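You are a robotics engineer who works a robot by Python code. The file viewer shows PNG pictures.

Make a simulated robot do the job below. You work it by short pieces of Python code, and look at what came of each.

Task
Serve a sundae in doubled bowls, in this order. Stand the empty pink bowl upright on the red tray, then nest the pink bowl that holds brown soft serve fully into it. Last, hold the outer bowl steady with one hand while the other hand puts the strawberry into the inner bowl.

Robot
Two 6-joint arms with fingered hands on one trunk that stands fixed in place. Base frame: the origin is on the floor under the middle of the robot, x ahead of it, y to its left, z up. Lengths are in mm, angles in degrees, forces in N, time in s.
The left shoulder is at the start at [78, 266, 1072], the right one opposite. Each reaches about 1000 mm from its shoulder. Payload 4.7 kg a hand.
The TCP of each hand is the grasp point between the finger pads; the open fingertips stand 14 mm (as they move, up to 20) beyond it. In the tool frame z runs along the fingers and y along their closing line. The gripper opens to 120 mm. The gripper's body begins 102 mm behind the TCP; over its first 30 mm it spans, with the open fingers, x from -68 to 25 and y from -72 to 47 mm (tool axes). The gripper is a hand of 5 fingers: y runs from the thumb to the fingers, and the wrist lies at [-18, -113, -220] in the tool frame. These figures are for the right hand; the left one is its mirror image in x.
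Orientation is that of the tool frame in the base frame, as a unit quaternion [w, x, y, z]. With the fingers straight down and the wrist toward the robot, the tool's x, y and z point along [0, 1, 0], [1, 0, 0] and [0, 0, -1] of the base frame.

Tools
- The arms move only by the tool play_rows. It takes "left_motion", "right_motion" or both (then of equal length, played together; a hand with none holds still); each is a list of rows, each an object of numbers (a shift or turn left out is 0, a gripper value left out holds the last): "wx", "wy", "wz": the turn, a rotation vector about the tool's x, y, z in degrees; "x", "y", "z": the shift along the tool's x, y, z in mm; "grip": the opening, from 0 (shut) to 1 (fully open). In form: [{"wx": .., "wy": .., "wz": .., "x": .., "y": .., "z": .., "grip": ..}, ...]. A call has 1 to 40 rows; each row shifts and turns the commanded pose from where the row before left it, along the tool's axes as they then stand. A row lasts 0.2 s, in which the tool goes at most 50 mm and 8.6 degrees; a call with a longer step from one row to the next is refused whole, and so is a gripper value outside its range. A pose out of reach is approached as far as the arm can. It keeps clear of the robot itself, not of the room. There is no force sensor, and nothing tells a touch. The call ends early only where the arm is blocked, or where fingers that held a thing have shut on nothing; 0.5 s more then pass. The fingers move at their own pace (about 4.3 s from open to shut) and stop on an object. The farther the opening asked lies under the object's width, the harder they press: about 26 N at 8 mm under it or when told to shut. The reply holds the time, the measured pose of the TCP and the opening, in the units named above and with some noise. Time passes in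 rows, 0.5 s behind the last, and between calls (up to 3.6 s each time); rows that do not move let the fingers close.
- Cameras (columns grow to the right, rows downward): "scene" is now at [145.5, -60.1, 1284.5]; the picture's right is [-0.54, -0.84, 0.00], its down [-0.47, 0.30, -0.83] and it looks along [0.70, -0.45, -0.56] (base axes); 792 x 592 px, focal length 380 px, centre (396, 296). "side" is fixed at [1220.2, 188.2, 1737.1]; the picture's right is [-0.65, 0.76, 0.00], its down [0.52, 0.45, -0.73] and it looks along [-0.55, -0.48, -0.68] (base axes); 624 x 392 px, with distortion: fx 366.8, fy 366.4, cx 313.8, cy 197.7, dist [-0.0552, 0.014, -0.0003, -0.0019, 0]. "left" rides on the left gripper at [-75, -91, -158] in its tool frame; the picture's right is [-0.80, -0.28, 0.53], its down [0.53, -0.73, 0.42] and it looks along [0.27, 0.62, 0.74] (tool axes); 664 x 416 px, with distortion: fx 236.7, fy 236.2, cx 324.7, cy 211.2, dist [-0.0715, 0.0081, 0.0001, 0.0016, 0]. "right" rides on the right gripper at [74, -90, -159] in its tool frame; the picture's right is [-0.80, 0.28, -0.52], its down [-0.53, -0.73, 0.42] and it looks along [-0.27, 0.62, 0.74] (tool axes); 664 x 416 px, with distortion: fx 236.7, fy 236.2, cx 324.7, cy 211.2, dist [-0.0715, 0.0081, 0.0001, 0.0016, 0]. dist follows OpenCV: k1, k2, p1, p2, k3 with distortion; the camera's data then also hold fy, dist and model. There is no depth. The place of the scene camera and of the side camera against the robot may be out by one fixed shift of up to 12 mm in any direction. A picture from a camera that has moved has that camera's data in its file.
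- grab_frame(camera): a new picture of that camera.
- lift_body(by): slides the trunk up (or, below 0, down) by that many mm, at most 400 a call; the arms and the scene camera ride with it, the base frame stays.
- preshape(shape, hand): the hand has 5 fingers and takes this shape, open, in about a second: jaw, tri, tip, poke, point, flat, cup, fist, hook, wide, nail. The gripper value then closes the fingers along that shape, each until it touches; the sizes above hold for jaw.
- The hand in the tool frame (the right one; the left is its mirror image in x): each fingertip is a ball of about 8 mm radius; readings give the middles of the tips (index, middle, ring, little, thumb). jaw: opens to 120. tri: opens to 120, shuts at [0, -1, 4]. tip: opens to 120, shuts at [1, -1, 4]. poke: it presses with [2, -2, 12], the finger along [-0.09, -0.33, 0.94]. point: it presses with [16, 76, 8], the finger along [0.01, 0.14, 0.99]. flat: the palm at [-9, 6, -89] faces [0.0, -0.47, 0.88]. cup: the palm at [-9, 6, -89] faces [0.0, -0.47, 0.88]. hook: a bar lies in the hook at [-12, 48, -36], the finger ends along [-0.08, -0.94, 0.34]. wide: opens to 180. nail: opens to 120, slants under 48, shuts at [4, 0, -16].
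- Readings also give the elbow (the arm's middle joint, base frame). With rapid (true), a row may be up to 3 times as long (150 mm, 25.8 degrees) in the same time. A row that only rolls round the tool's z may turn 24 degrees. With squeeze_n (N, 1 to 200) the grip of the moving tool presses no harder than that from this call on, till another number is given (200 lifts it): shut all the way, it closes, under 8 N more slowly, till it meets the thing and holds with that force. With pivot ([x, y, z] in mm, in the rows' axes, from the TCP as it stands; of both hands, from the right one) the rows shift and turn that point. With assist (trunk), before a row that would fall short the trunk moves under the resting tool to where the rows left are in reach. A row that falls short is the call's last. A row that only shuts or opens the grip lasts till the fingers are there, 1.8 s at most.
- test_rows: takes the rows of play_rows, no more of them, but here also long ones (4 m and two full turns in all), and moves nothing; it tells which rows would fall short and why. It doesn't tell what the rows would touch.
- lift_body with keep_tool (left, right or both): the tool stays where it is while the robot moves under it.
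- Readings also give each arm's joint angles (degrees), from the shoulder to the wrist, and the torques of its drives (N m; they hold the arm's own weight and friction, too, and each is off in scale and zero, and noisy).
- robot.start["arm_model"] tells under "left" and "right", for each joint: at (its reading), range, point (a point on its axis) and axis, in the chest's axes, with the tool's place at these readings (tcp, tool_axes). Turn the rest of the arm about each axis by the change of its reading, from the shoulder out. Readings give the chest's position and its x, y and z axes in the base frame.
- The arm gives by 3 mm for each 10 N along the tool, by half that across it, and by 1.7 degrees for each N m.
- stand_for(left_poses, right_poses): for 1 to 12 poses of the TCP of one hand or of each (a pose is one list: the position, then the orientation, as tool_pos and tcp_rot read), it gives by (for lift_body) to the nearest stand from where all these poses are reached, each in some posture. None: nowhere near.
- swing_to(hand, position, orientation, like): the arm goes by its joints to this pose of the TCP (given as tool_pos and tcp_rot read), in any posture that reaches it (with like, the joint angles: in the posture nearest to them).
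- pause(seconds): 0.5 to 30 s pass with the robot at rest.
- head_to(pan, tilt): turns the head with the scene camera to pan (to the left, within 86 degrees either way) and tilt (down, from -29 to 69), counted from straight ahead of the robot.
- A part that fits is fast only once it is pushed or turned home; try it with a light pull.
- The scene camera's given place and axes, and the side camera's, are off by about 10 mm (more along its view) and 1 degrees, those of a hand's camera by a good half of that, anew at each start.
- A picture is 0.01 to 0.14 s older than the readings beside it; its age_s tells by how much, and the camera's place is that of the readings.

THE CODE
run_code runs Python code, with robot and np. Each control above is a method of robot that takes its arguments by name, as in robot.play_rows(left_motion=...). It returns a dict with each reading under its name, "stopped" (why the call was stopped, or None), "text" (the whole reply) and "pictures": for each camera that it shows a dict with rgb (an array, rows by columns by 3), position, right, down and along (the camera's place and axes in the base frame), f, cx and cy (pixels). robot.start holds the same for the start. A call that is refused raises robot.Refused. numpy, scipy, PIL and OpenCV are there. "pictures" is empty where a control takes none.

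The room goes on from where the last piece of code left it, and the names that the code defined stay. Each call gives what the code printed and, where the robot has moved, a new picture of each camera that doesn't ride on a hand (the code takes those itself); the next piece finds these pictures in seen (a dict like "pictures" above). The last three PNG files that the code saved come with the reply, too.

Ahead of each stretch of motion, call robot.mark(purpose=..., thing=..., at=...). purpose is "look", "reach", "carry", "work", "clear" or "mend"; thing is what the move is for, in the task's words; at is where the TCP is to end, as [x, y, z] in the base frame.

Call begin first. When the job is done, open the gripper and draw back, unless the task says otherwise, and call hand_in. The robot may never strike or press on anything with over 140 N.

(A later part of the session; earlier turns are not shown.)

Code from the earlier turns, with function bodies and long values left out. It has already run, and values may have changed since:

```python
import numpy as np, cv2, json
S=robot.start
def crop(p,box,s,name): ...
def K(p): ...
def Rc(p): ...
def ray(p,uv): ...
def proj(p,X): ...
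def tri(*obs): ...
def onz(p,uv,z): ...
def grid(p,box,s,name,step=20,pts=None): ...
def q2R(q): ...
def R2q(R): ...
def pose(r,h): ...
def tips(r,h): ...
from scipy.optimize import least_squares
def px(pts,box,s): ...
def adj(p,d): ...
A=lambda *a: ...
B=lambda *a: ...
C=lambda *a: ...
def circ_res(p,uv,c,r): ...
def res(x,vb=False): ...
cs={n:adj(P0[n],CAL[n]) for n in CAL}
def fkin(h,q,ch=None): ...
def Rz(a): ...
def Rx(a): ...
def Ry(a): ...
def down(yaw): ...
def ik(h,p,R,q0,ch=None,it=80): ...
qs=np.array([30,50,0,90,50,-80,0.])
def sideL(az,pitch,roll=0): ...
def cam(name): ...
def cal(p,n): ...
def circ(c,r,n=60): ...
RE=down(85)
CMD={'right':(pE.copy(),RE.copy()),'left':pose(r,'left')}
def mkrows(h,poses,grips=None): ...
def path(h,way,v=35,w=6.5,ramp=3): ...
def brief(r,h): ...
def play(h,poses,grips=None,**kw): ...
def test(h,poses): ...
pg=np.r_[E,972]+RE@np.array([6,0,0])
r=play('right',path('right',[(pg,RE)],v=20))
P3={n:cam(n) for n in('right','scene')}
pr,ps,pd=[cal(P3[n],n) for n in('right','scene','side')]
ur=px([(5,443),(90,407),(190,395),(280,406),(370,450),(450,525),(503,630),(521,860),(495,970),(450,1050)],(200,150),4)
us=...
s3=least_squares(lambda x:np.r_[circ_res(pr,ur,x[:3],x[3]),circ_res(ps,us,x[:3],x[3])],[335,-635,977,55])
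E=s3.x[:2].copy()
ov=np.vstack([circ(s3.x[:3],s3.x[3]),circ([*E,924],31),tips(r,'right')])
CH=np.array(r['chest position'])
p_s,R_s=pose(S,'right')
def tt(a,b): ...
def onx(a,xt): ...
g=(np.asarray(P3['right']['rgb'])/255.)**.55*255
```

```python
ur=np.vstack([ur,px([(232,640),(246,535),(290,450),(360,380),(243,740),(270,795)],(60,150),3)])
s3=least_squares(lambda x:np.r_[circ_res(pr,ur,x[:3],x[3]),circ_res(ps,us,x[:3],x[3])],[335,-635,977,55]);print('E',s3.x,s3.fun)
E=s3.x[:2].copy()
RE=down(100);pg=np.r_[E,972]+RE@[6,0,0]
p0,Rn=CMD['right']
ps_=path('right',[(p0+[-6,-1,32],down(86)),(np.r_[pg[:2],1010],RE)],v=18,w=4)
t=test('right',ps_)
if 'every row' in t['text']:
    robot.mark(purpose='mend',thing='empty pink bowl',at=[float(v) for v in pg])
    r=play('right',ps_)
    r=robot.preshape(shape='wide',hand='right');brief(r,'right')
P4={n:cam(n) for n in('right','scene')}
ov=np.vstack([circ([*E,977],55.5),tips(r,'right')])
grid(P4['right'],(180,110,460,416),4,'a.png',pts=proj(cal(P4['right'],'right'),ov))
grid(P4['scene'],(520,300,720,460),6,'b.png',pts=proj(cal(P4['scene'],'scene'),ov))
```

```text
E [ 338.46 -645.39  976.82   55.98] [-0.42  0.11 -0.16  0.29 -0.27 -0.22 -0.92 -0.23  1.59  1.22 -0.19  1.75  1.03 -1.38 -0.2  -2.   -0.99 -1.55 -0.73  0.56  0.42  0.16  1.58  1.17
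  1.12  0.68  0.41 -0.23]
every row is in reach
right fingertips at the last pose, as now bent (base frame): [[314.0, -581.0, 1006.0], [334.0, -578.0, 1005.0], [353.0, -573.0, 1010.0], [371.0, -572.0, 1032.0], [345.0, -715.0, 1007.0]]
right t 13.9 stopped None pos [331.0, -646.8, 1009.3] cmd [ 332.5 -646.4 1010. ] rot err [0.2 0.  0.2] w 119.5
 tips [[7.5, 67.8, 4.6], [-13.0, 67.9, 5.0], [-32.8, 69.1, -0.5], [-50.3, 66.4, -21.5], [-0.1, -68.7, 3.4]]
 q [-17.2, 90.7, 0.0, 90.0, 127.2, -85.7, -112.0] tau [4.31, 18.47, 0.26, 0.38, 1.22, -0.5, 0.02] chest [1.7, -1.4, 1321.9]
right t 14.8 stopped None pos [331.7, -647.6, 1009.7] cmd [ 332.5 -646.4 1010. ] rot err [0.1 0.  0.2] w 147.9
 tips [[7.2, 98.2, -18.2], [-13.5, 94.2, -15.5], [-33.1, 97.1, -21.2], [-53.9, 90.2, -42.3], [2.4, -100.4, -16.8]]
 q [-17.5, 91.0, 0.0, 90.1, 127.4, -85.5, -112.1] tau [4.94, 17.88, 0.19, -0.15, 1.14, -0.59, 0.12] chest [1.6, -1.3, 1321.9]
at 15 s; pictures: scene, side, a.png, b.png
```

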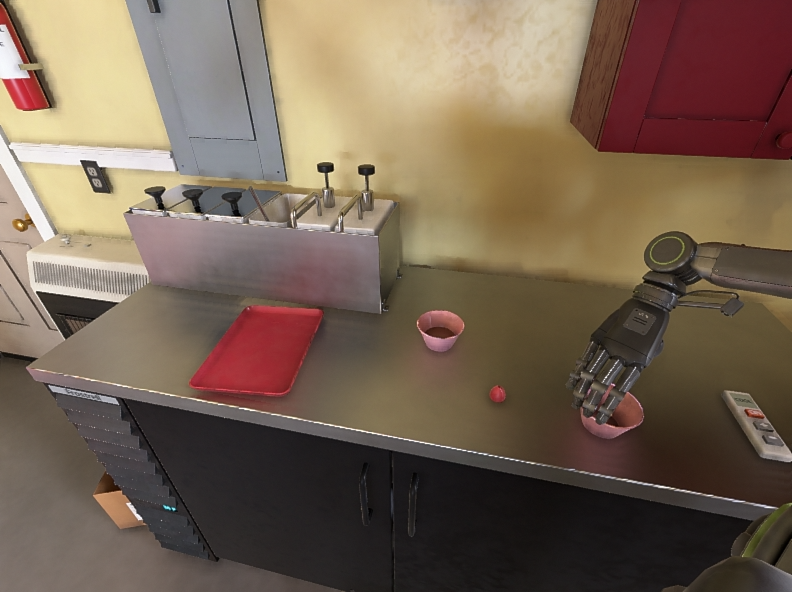

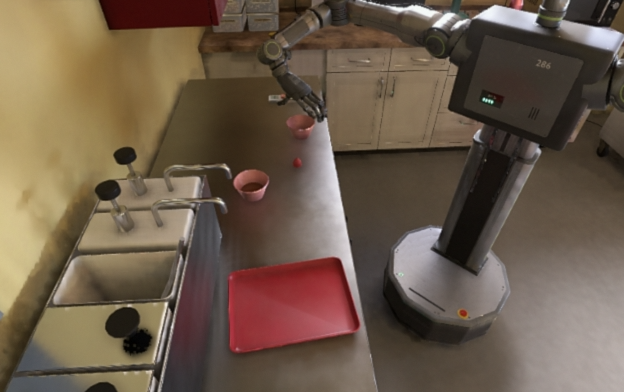

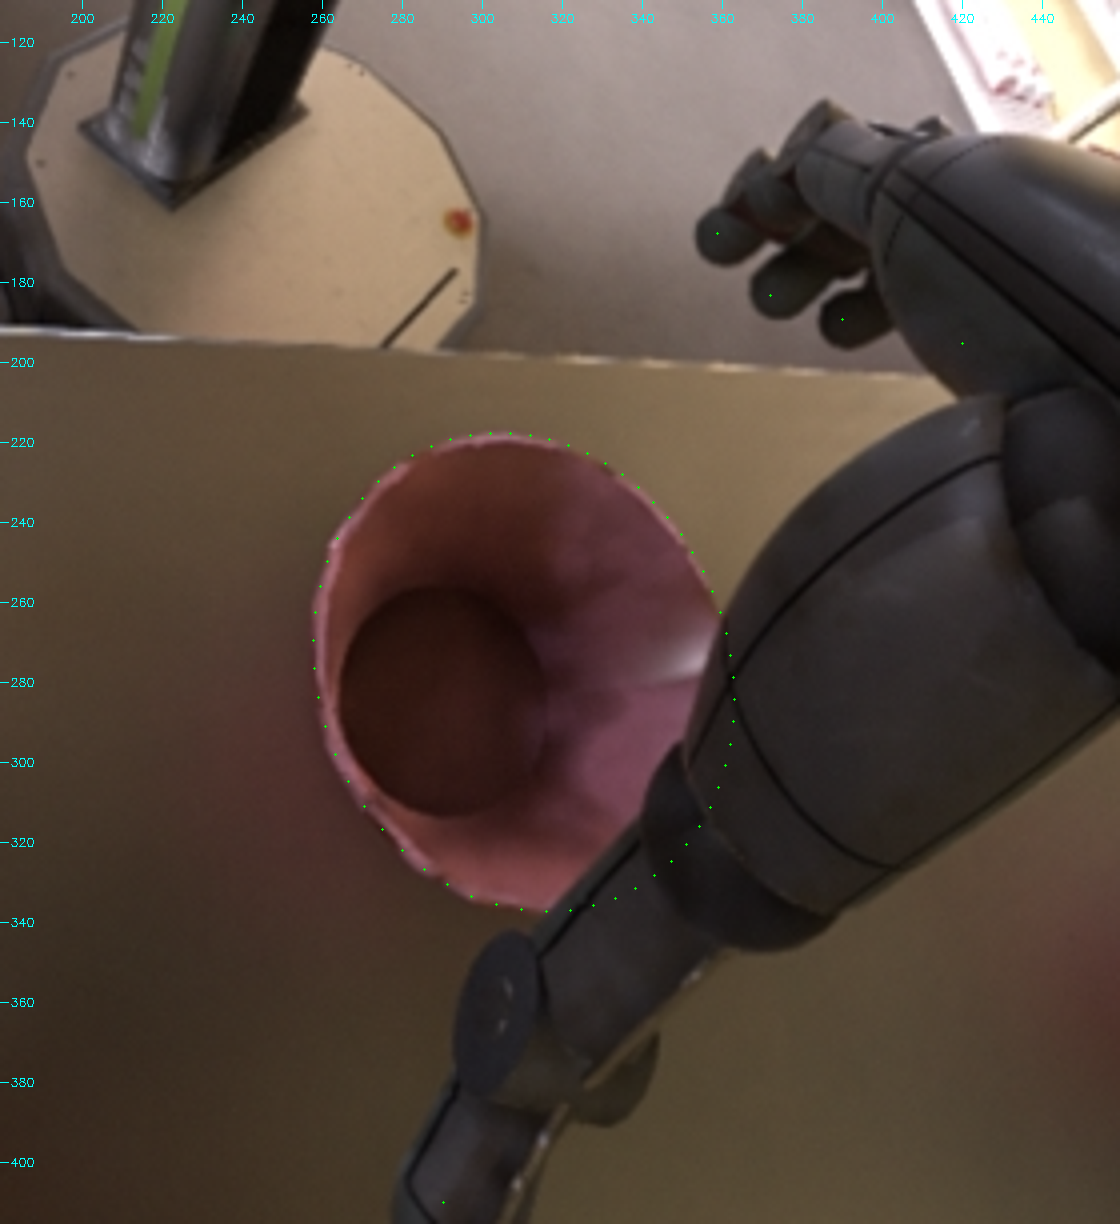

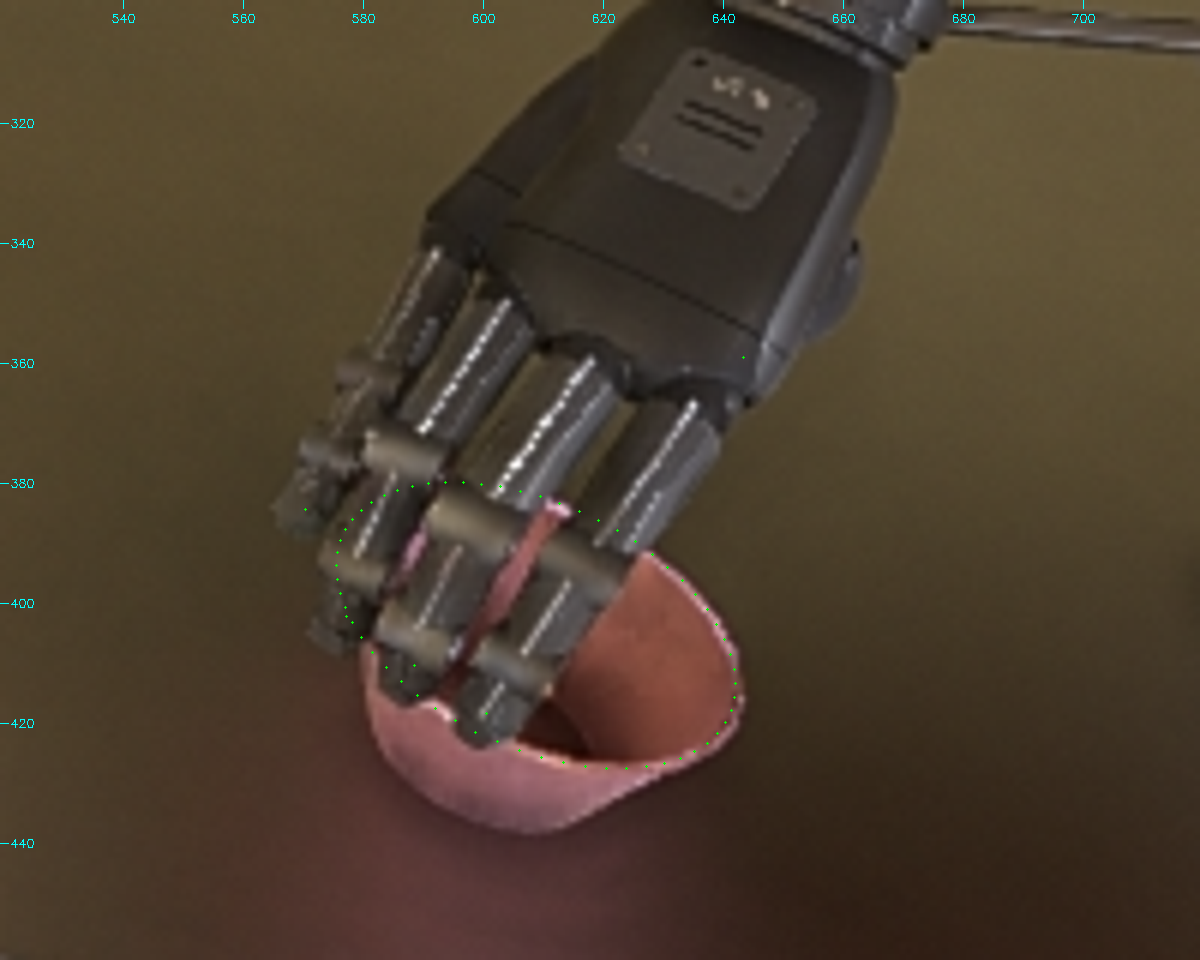

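```python
robot.mark(purpose='reach',thing='empty pink bowl',at=[float(v) for v in pg])
pg=np.r_[E,972]+RE@[6,0,0]+[.8,.5,0]
ps_=path('right',[(pg,RE)],v=10)
r=play('right',ps_,[.77]*len(ps_),squeeze_n=8)
def look(r,ovs,h='right',hb=(180,110,460,416),sb=(520,300,720,460),db=None):
    P={n:cam(n) for n in(h,'scene','side')}
    ov=np.vstack(ovs+[tips(r,h)])
    grid(P[h],hb,4,'a.png',pts=proj(cal(P[h],h),ov))
    grid(P['scene'],sb,int(1200/(sb[2]-sb[0])),'b.png',pts=proj(cal(P['scene'],'scene'),ov))
    if db:grid(P['side'],db,int(1100/(db[2]-db[0])),'c.png',pts=proj(cal(P['side'],'side'),ov))
    return P
P5=look(r,[circ([*E,977],55.5)])
```

```text
right t 16.9 stopped None pos [332.5, -646.6, 972.4] cmd [ 333.3 -645.9  972. ] rot err [0.1 0.  0.2] w 139.1
 tips [[7.4, 76.9, -0.6], [-13.2, 77.0, -1.0], [-32.8, 78.9, -4.1], [-50.6, 72.2, -26.2], [0.1, -79.0, -2.3]]
 q [-13.6, 83.7, 0.0, 88.6, 120.0, -88.6, -110.3] tau [4.63, 18.66, 0.12, 1.24, 1.1, -0.41, 0.03] chest [1.7, -1.4, 1321.9]
at 17 s; pictures: scene, side, a.png, b.png
```

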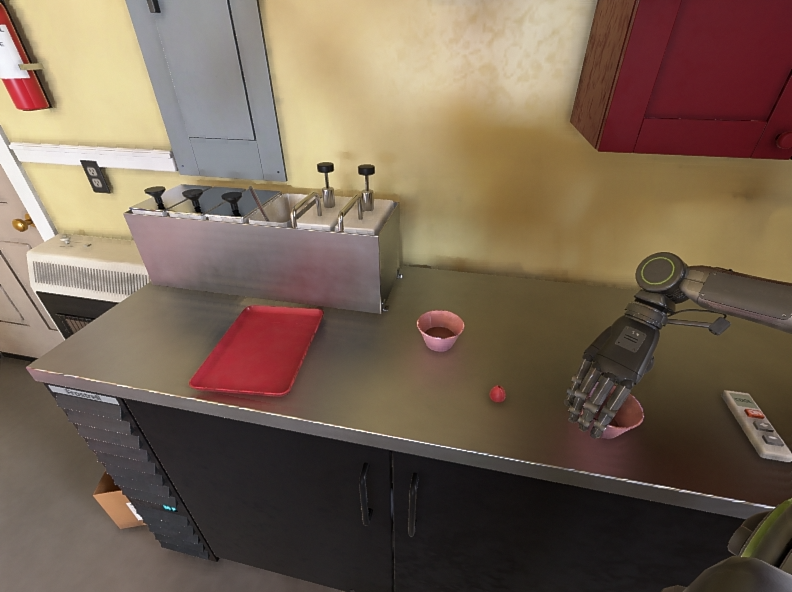

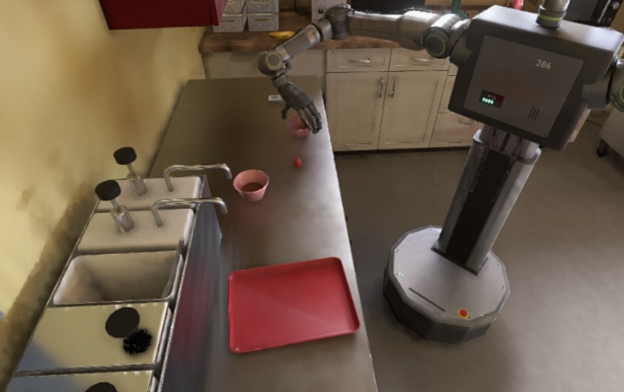

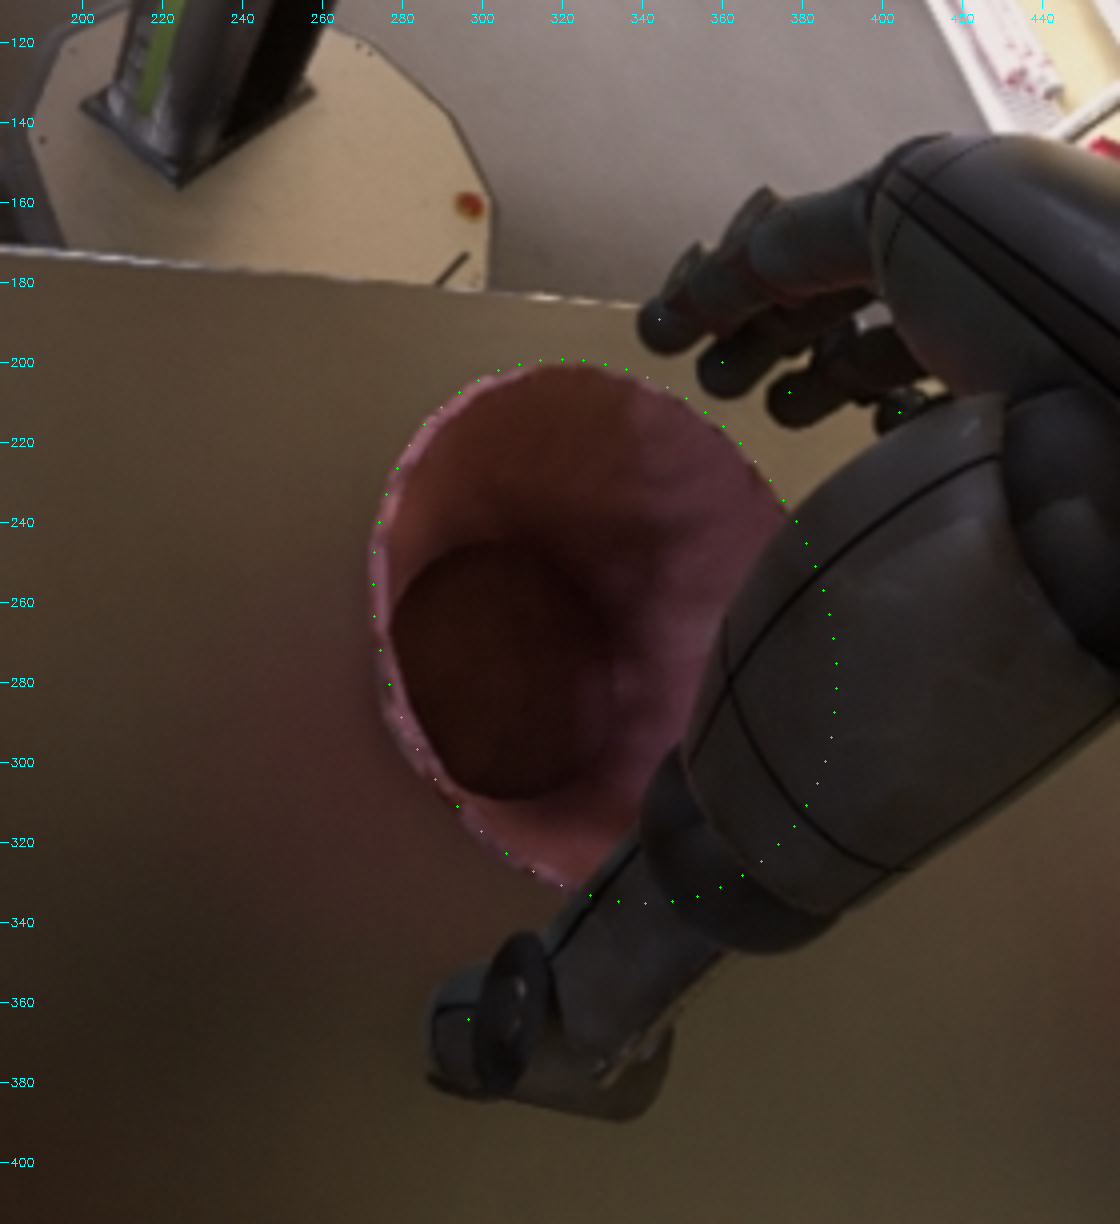

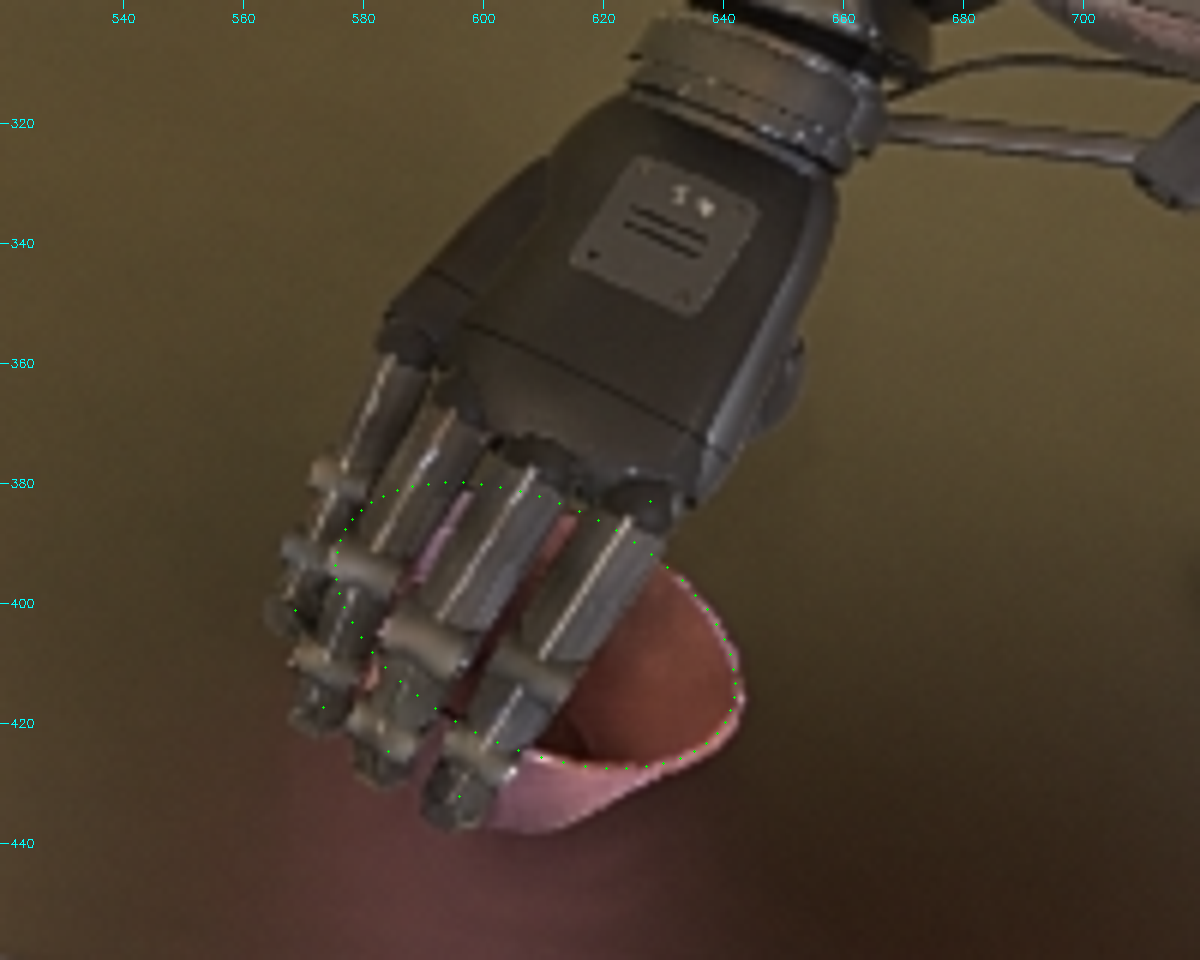

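```python
pg=pg+[0,0,-3.5]
ps_=[(pg+[0,0,1.5],RE),(pg,RE),(pg,RE),(pg,RE),(pg,RE)]
r=play('right',ps_,[.70,.66,.5,None,None],squeeze_n=8)
P6=look(r,[circ([*E,977],55.5)],db=(250,70,360,180))
```

```text
right t 19.2 stopped None pos [333.5, -647.9, 968.0] cmd [ 333.3 -645.9  968.5] rot err [0.1 0.  0.2] w 98.5
 tips [[6.7, 57.0, 5.1], [-12.8, 55.0, 5.3], [-32.0, 51.7, 0.0], [-49.8, 52.0, -14.6], [-0.3, -57.2, 4.0]]
 q [-13.3, 83.1, 0.0, 88.4, 119.3, -88.9, -110.3] tau [4.64, 18.56, 0.12, 1.27, 1.17, -0.43, 0.04] chest [1.7, -1.4, 1321.9]
at 19 s; pictures: scene, side, a.png, b.png, c.png
```

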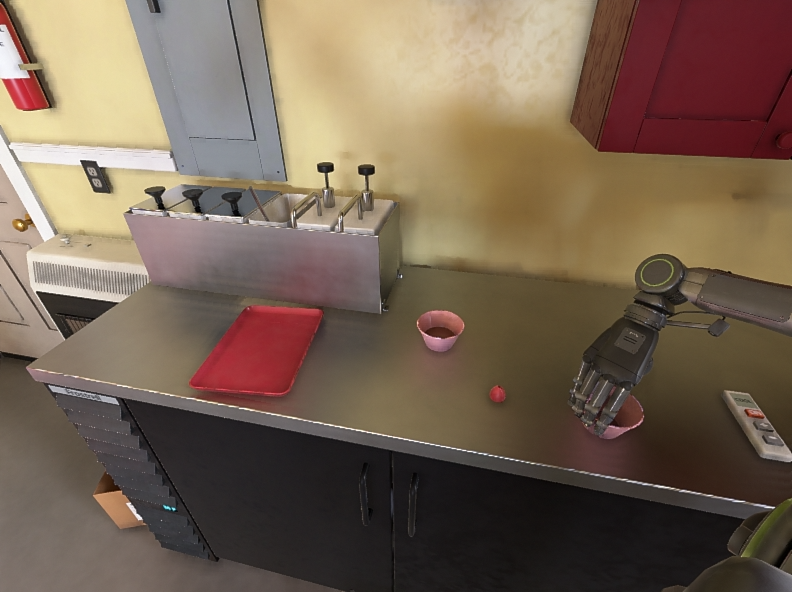

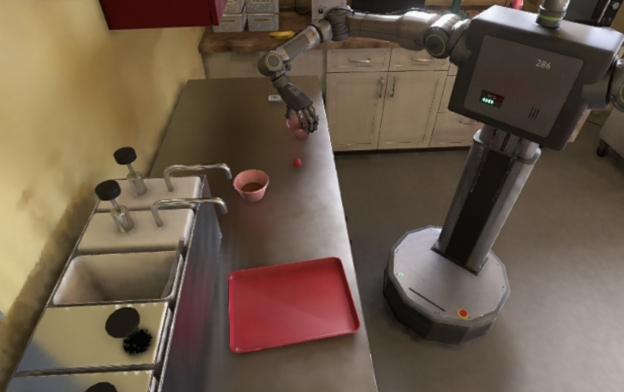

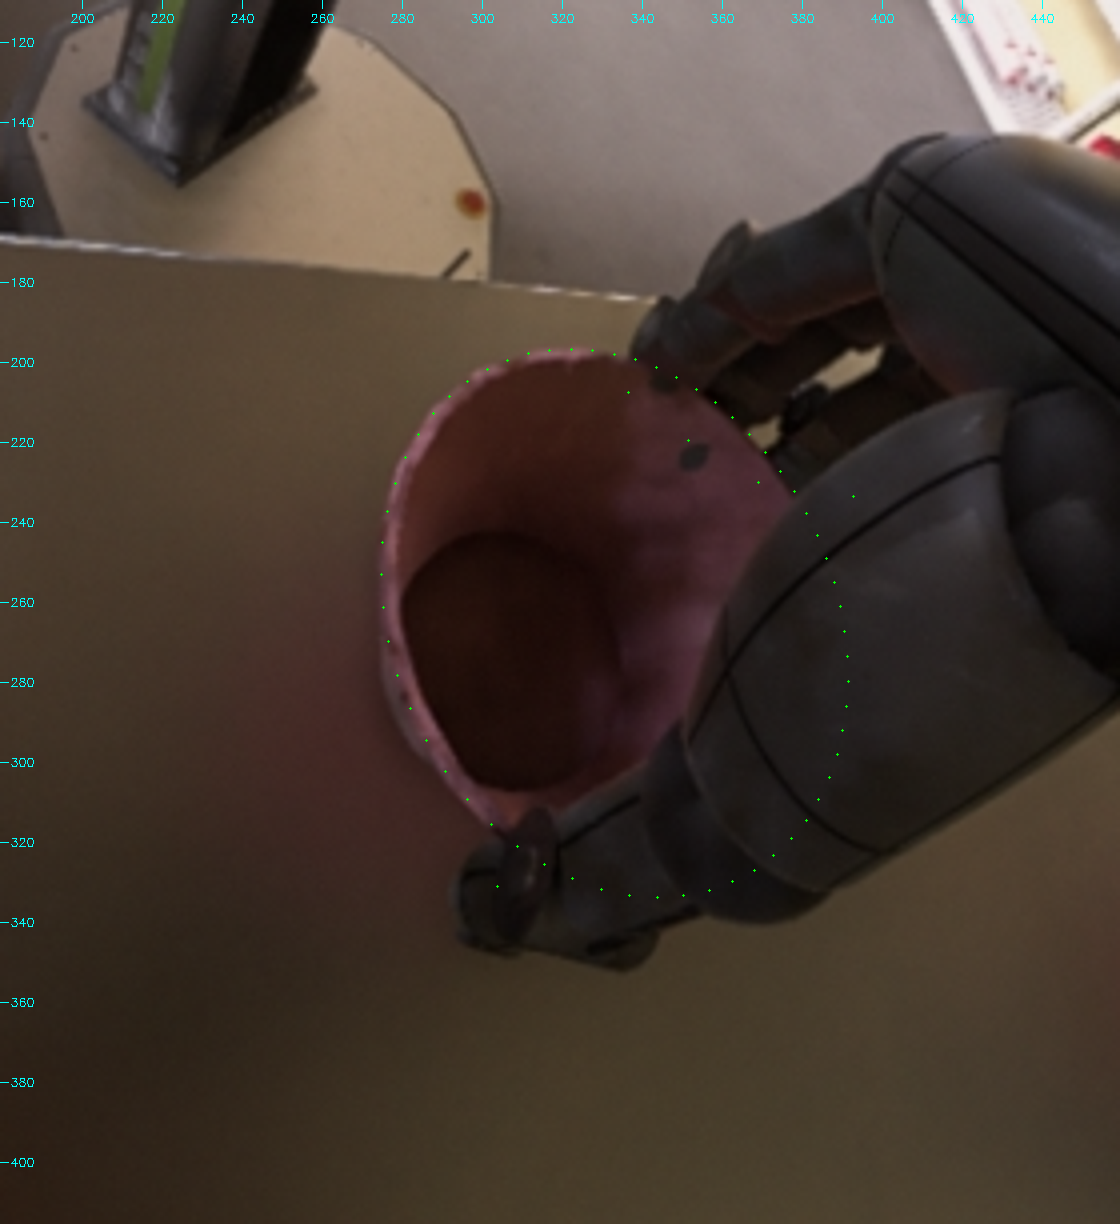

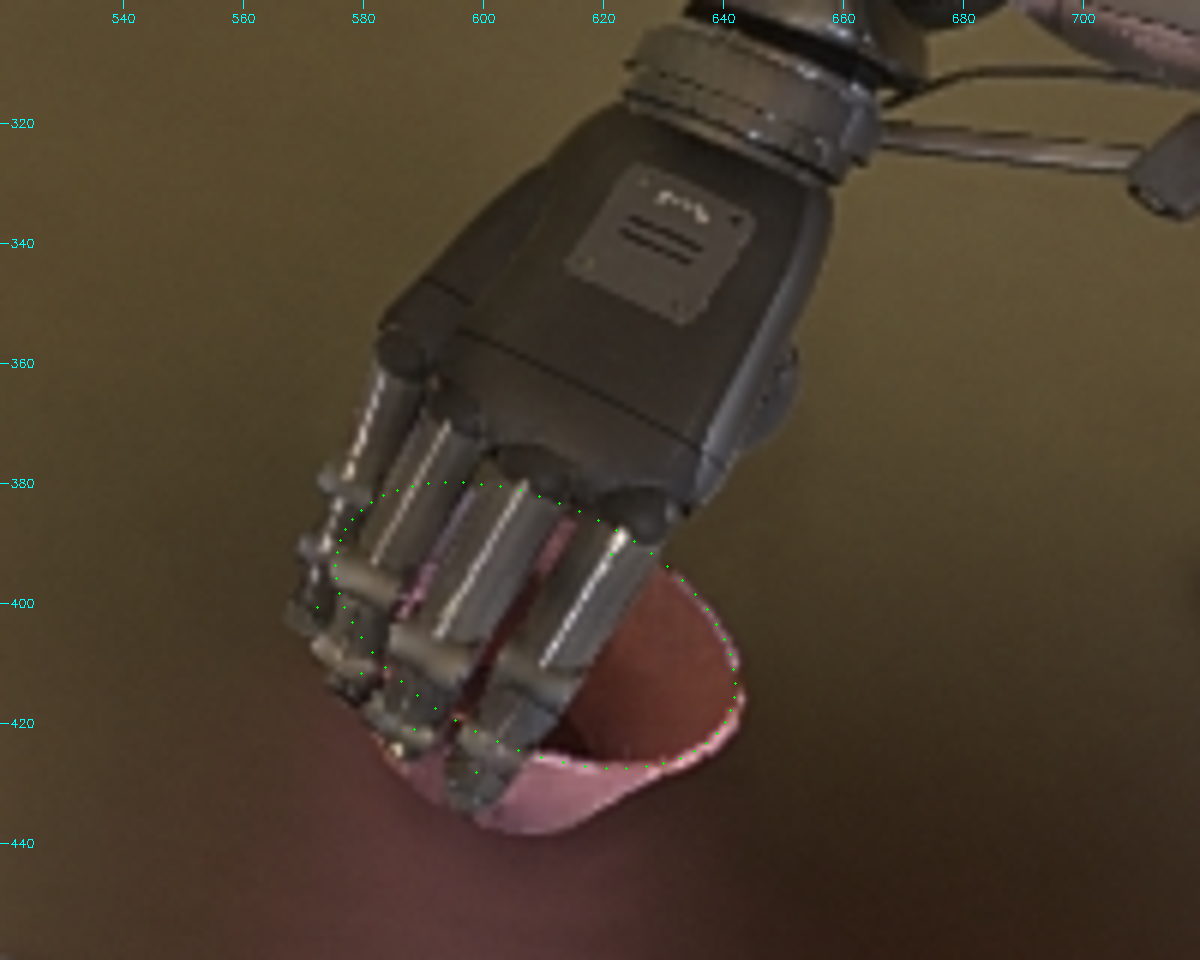

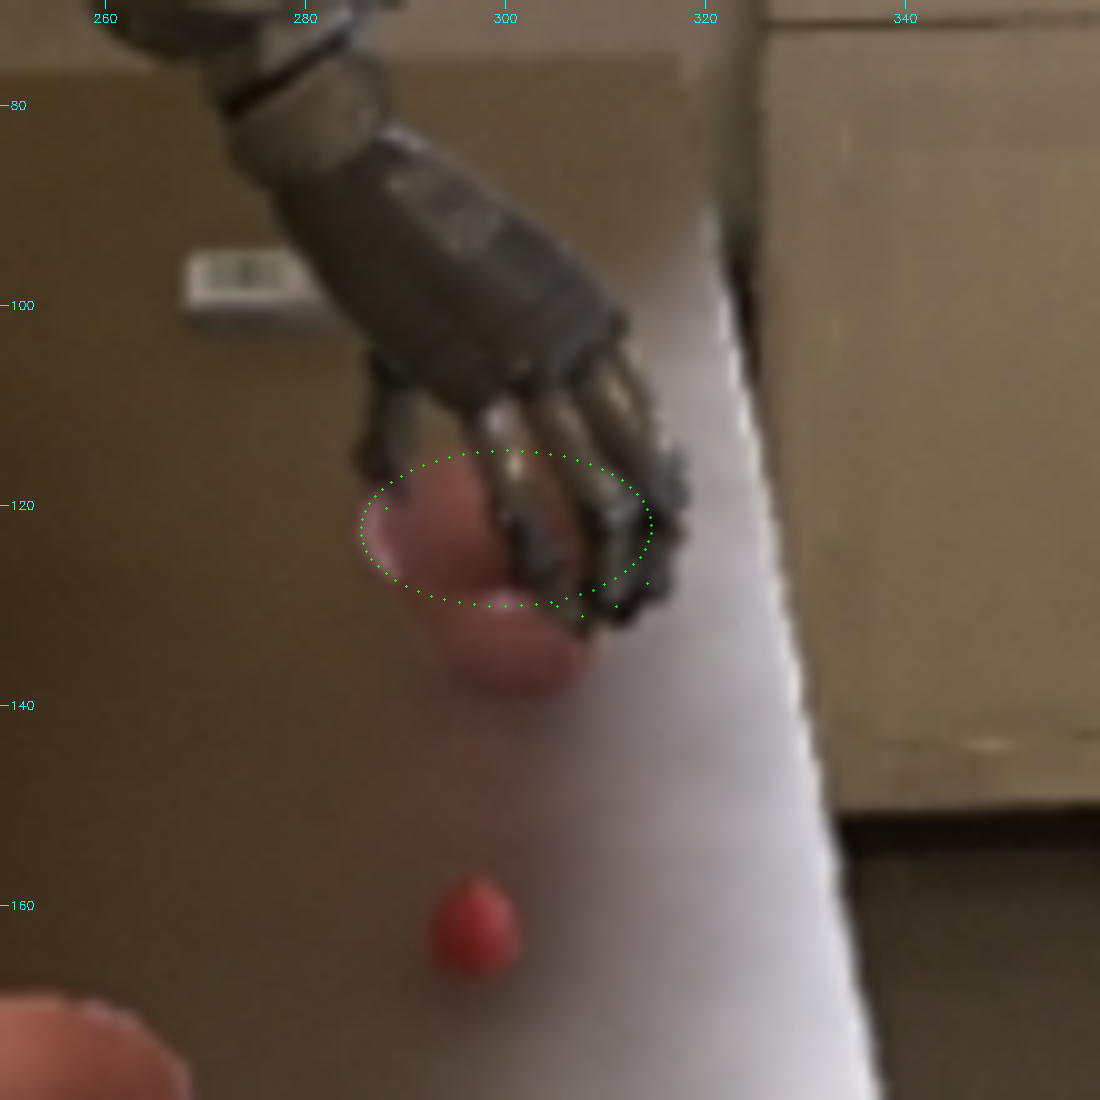

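```python
Tt=np.array([856.,-129.]);RT=down(30)
offE=RE.T@(np.r_[E,977]-np.array([333.2,-647.,968.3]));print('rim centre in tool',offE)
def at(xy,z,R,off):return (np.r_[np.asarray(xy)-(R@off)[:2],z],R)
way=[at(E+[2,0],990,down(100),offE),at((400,-600),1030,down(98),offE),at((520,-490),1040,down(80),offE),at((700,-300),1035,down(50),offE),at(Tt+[-22,-24],1018,down(32),offE),at(Tt,990,RT,offE)]
ps_=path('right',way,v=32,w=6,ramp=4)
def chk(h,ps_,q,every=2):
    for i,(p,R) in enumerate(ps_):
        q2,e,m=ik(h,p,R,q)
        if i%every==0 or e>1 or i==len(ps_)-1:print(i,p.round(0),q2.round(0),'err',round(e),'mg',round(m),'dq',np.abs(q2-q).max().round(1),'elb',fkin(h,q2)[2][3].round(0))
        q=q2
    return q
chk('right',ps_,np.array(r['right_joint angles']));t=test('right',ps_)
```

```text
rim centre in tool [-5.46  0.68 -8.7 ]
0 [ 334. -647.  974.] [ -13.   83.    0.   88.  119.  -89. -110.] err 0 mg 26 dq 0.5 elb [  58. -692. 1268.]
2 [ 341. -644. 1002.] [ -13.   86.    0.   89.  123.  -89. -109.] err 0 mg 26 dq 1.5 elb [  63. -695. 1293.]
4 [ 389. -606. 1029.] [ -2.  82.   0.  92. 119. -93. -96.] err 0 mg 22 dq 6.9 elb [  96. -691. 1262.]
6 [ 434. -567. 1035.] [  6.  76.   0.  94. 113. -94. -83.] err 0 mg 21 dq 6.9 elb [ 130. -680. 1223.]
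8 [ 479. -524. 1039.] [ 14.  69.   0.  96. 107. -94. -70.] err 0 mg 21 dq 6.5 elb [ 170. -662. 1185.]
10 [ 524. -481. 1040.] [ 20.  62.   0.  97.  98. -94. -58.] err 0 mg 21 dq 5.7 elb [ 213. -635. 1150.]
12 [ 566. -437. 1040.] [ 25.  54.   0.  98.  89. -95. -47.] err 0 mg 20 dq 5.0 elb [ 255. -600. 1120.]
14 [ 609. -392. 1038.] [ 30.  46.   0.  97.  79. -96. -39.] err 0 mg 19 dq 5.2 elb [ 297. -557. 1096.]
16 [ 650. -346. 1037.] [ 35.  39.   0.  96.  68. -97. -32.] err 0 mg 18 dq 5.5 elb [ 336. -507. 1078.]
18 [ 692. -301. 1035.] [ 39.  31.   0.  93.  57. -97. -26.] err 0 mg 18 dq 5.6 elb [ 370. -453. 1069.]
20 [ 735. -254. 1033.] [ 43.  24.   0.  88.  47. -96. -24.] err 0 mg 19 dq 5.2 elb [ 400. -398. 1070.]
22 [ 778. -207. 1029.] [ 48.  17.   0.  80.  37. -92. -21.] err 0 mg 23 dq 4.7 elb [ 426. -344. 1080.]
24 [ 818. -163. 1022.] [ 52.  12.   0.  71.  29. -87. -18.] err 0 mg 28 dq 4.7 elb [ 445. -298. 1097.]
26 [ 844. -134. 1004.] [ 55.   9.   0.  63.  24. -80. -16.] err 0 mg 32 dq 4.0 elb [ 455. -269. 1110.]
28 [ 853. -125.  990.] [ 56.   8.   0.  59.  23. -77. -16.] err 0 mg 31 dq 1.0 elb [ 457. -260. 1113.]
every row is in reach
right fingertips at the last pose, as now bent (base frame): [[899.0, -90.0, 985.0], [907.0, -109.0, 985.0], [914.0, -127.0, 990.0], [923.0, -142.0, 1005.0], [804.0, -153.0, 986.0]]
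at 19 s; pictures: scene, side
```

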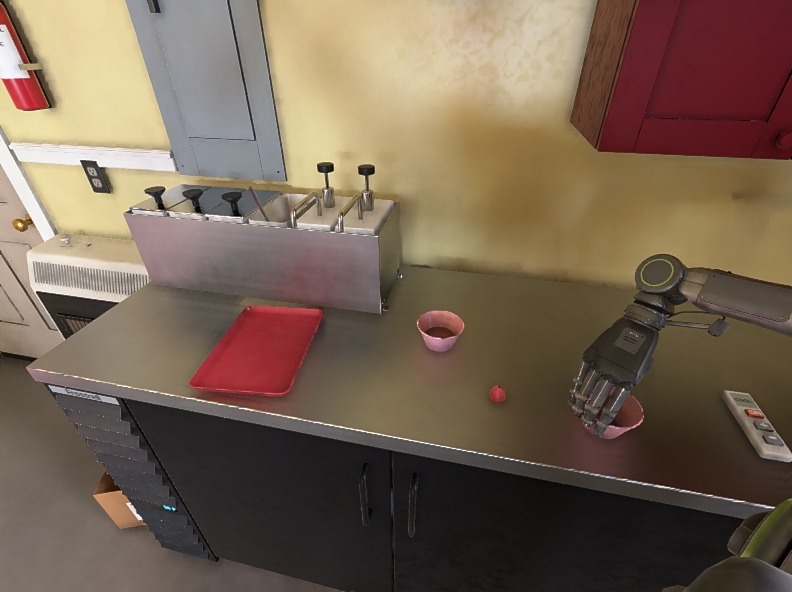

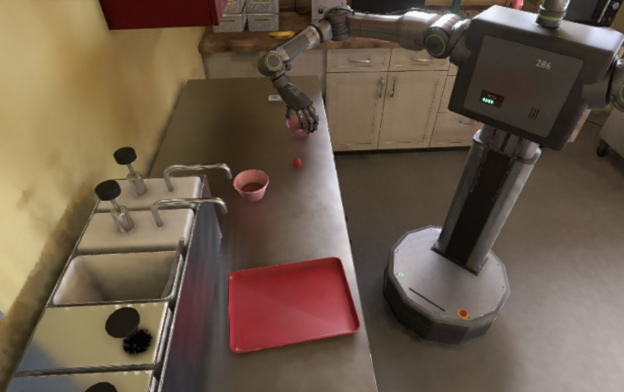

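```python
pT=at(Tt,971,RT,offE)[0]
robot.mark(purpose='carry',thing='empty pink bowl',at=[float(v) for v in pT])
r=play('right',ps_)
def held(r,off,h='right'):
    p,R=pose(r,h);c=p+R@off
    return [circ(c,55.5),circ(c-[0,0,58],32.5)]
P7=look(r,held(r,offE),sb=(160,240,360,420),db=(220,200,400,370))
```

```text
right t 26.3 stopped None pos [855.1, -125.8, 990.3] cmd [ 852.7 -124.6  990. ] rot err [0.  0.  0.2] w 97.2
 tips [[6.9, 56.7, 3.7], [-13.4, 53.7, 4.2], [-32.0, 51.7, 0.0], [-49.8, 52.0, -14.6], [1.2, -57.2, 4.6]]
 q [56.0, 8.2, 0.0, 60.5, 23.6, -78.3, -15.8] tau [23.06, 4.88, 0.06, 8.75, 0.46, 1.33, -0.02] chest [5.5, 2.2, 1319.7]
at 26 s; pictures: scene, side, a.png, b.png, c.png
```

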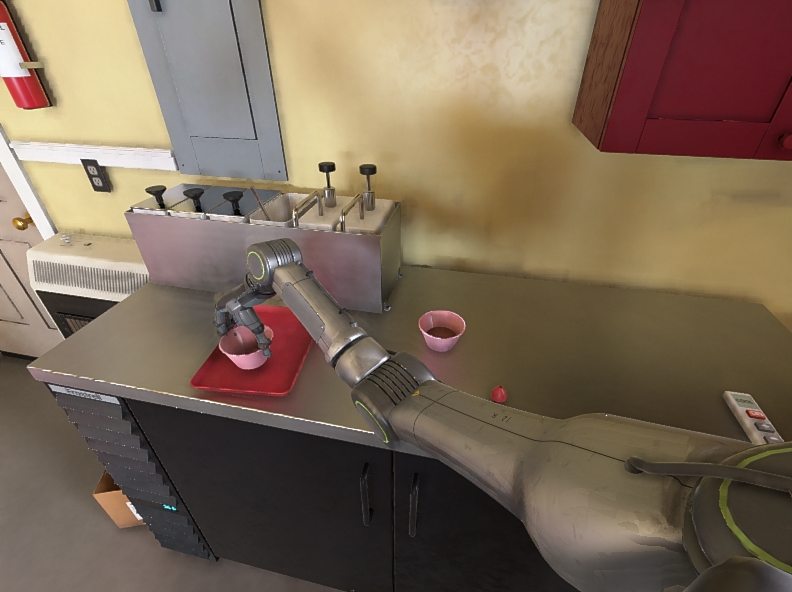

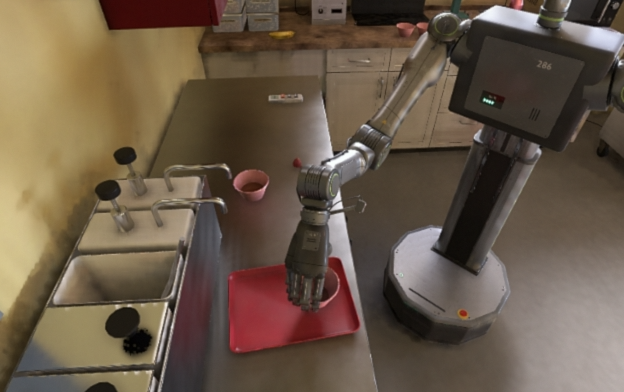

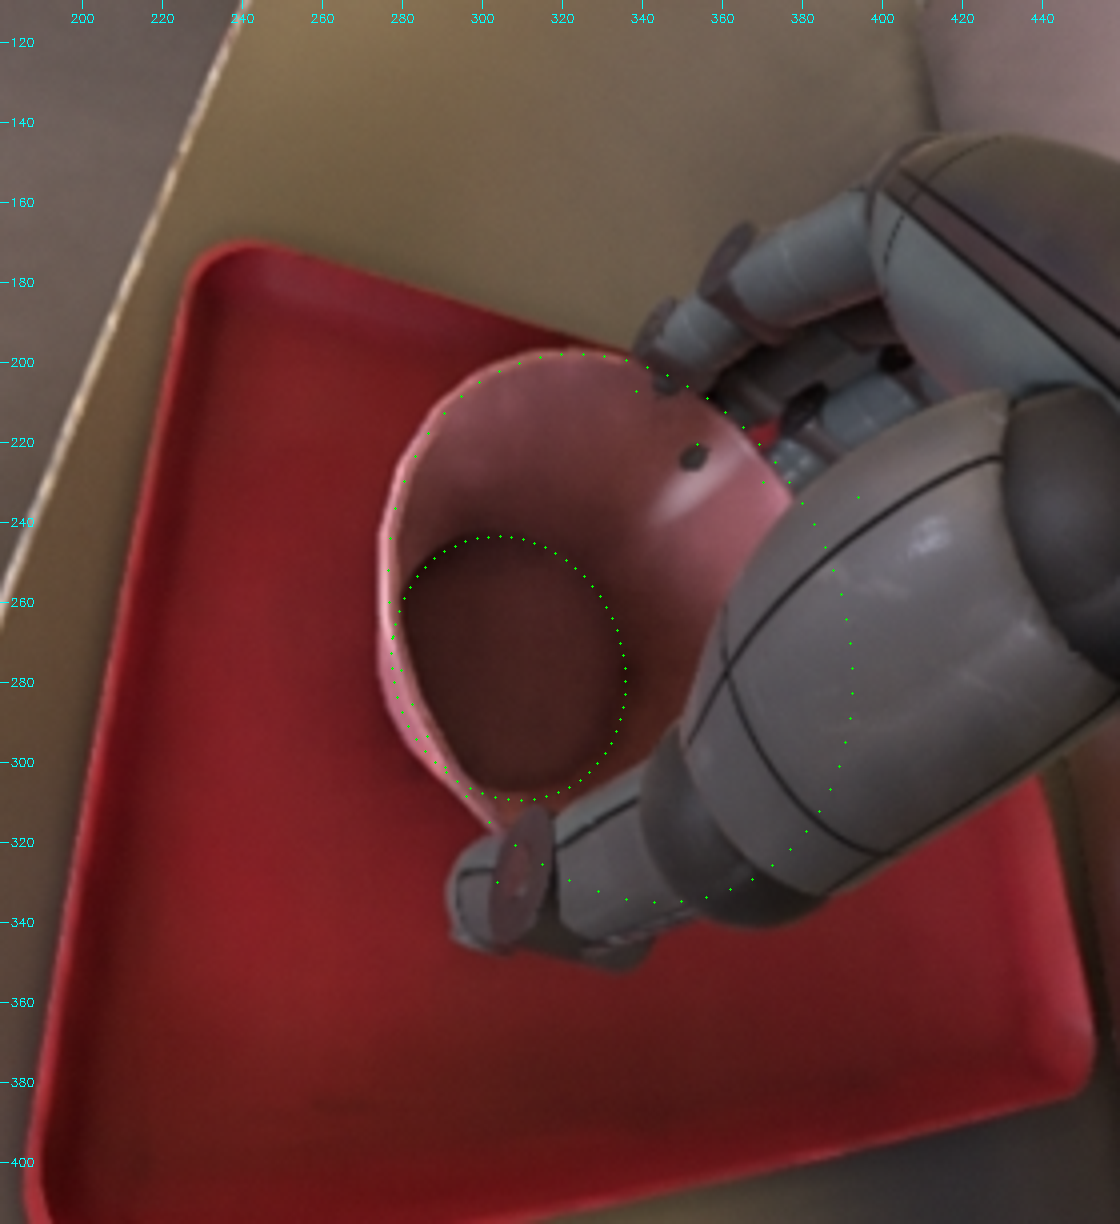

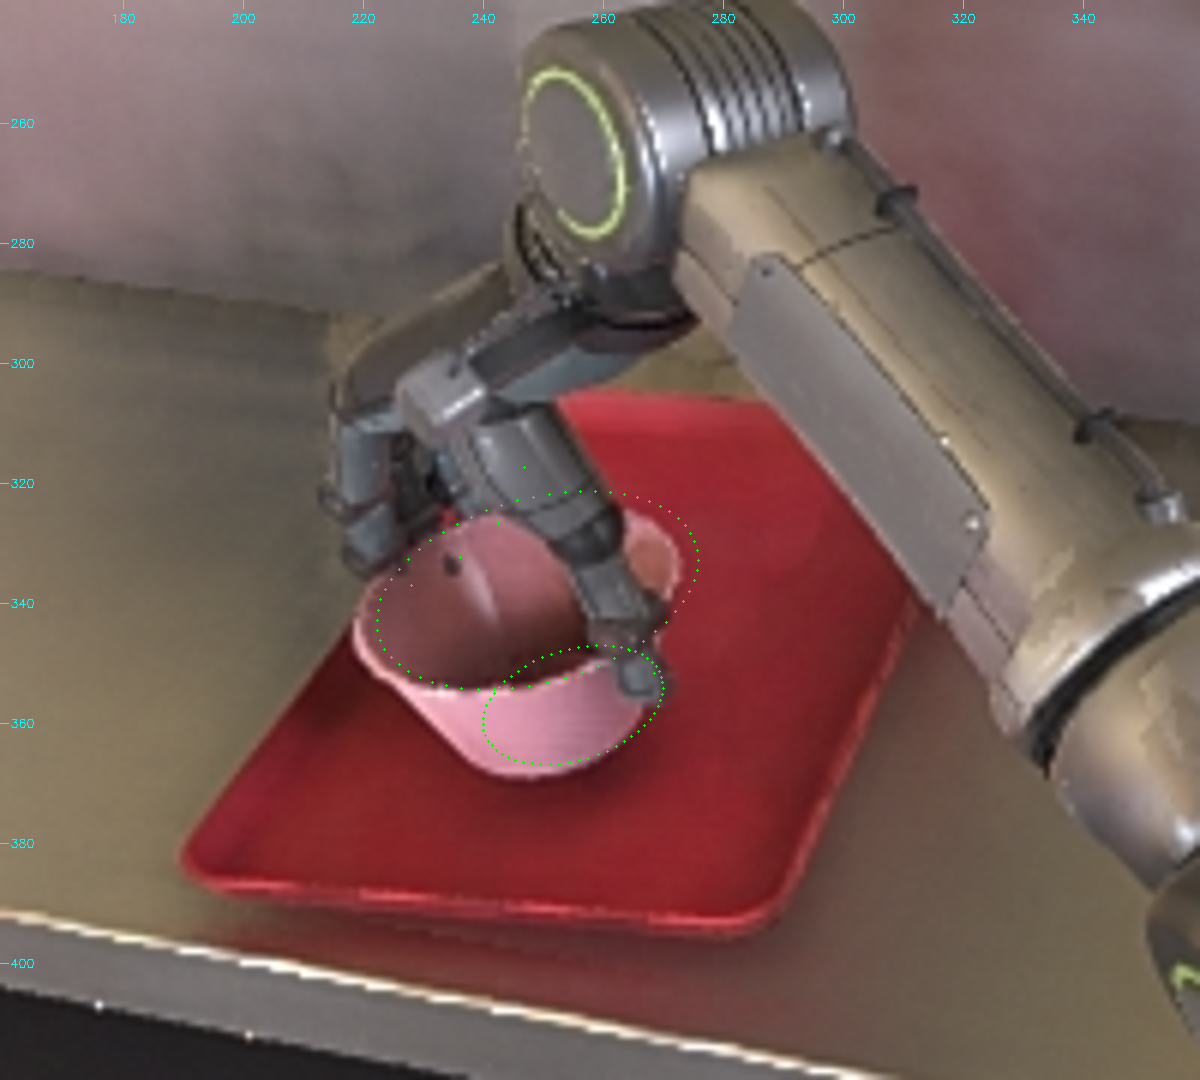

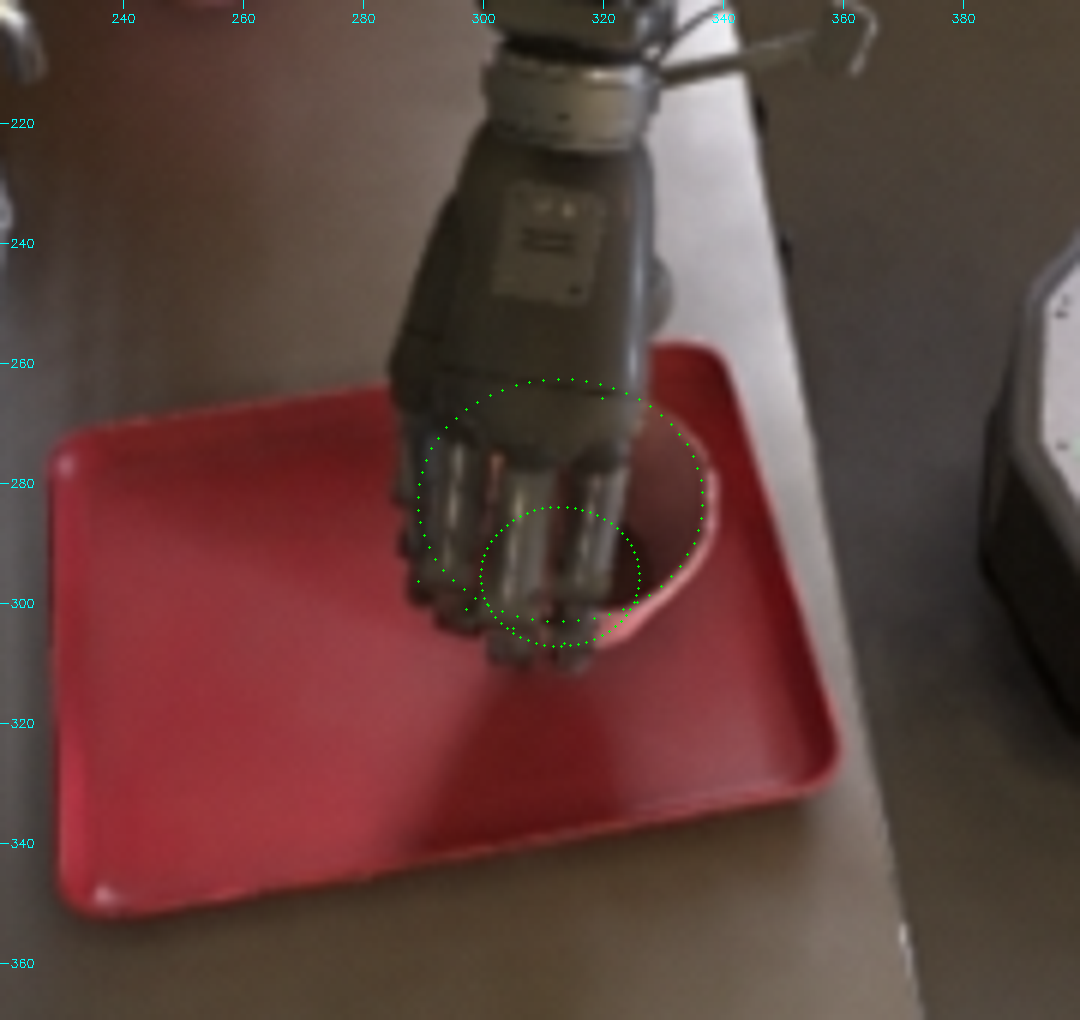

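```python
pr,ps,pd=[cal(P7[n],n) for n in('right','scene','side')]
us=px([(353,628),(366,588),(430,535),(470,516),(640,513),(672,538),(682,570),(365,662),(410,688),(470,697),(540,688),(595,668)],(160,240),6)
ud=px([(655,400),(700,438),(720,495),(705,560),(660,615),(610,646)],(220,200),6)
ub=px([(480,763),(530,778),(590,764),(635,730)],(160,240),6)
s3=least_squares(lambda x:np.r_[circ_res(ps,us,x[:3],x[3]),circ_res(pd,ud,x[:3],x[3]),circ_res(ps,ub,x[:3]-[0,0,58.3],32.8)],[856,-125,997,56]);print('bowl',s3.x,s3.fun)
p,R=pose(r,'right');print('by arm',p+R@offE)
def line_res(p,uv,p0,dd):
    N=np.cross(p0-p['position'],dd);N/=np.linalg.norm(N);return np.array([ray(p,q)@N*p['f'] for q in uv])
# tray edges: near(-u), far(+u), left(+v), right(-v)
te_s=dict(near=px([(250,886),(480,905),(700,925)],(160,240),6),left=px([(200,828),(280,722),(345,637)],(160,240),6),right=px([(800,868),(860,735),(910,627)],(160,240),6),far=px([(580,392),(760,402)],(160,240),6))
te_d=dict(near=px([(737,395),(790,570),(832,715)],(220,200),6),left=px([(170,913),(470,860),(770,803)],(220,200),6),right=px([(120,424),(260,402),(380,384),(660,343)],(220,200),6),far=px([(48,490),(52,680),(58,850)],(220,200),6))
te_r=dict(near=px([(178,320),(120,590),(65,900),(28,1130)],(180,110),4),left=px([(310,252),(450,295),(590,343)],(180,110),4),right=px([(560,1217),(800,1162),(1030,1105)],(180,110),4),far=px([(1044,790),(1085,975)],(180,110),4))
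def tray_res(p,te,x,sh=np.zeros(3)):
    c=x[:3]+sh;u=np.array([np.cos(x[3]),np.sin(x[3]),0]);v=np.array([-u[1],u[0],0])
    L=dict(near=(c-u*x[4],v),far=(c+u*x[4],v),left=(c+v*x[5],u),right=(c-v*x[5],u))
    return np.concatenate([line_res(p,te[k],*L[k]) for k in te])
s4=least_squares(lambda x:np.r_[tray_res(ps,te_s,x),tray_res(pd,te_d,x),tray_res(pr,te_r,x,x[6:9])],[902,-165,936,-.67,150,112,0,0,0]);print('tray',s4.x,s4.fun)
TR=s4.x
```

```text
bowl [ 858.13 -122.82  998.7    56.66] [-0.13  0.17 -0.17 -0.1  -0.41 -0.25  0.02 -0.47 -0.94 -0.72 -0.43 -0.19  1.06  0.9  -0.   -0.75  0.24  2.17 -0.01  0.55  0.61  0.55]
by arm [ 858.43 -130.18  999.  ]
tray [ 901.53 -165.33  935.75   -0.67  150.2   110.27   -0.53   -4.45    1.47] [-0.07 -0.04 -0.28 -0.16 -0.1   0.04 -0.38 -0.25  0.04 -0.54 -0.39  0.29  0.16  0.33 -0.28 -0.24  0.13  0.26  0.47  0.5   0.31 -0.03  0.14 -0.03
  0.25 -0.37 -0.04  0.03 -0.42 -0.25  1.08  0.35 -0.3  -0.48  0.18  0.3 ]
at 26 s; pictures: none, as the robot has not moved
```

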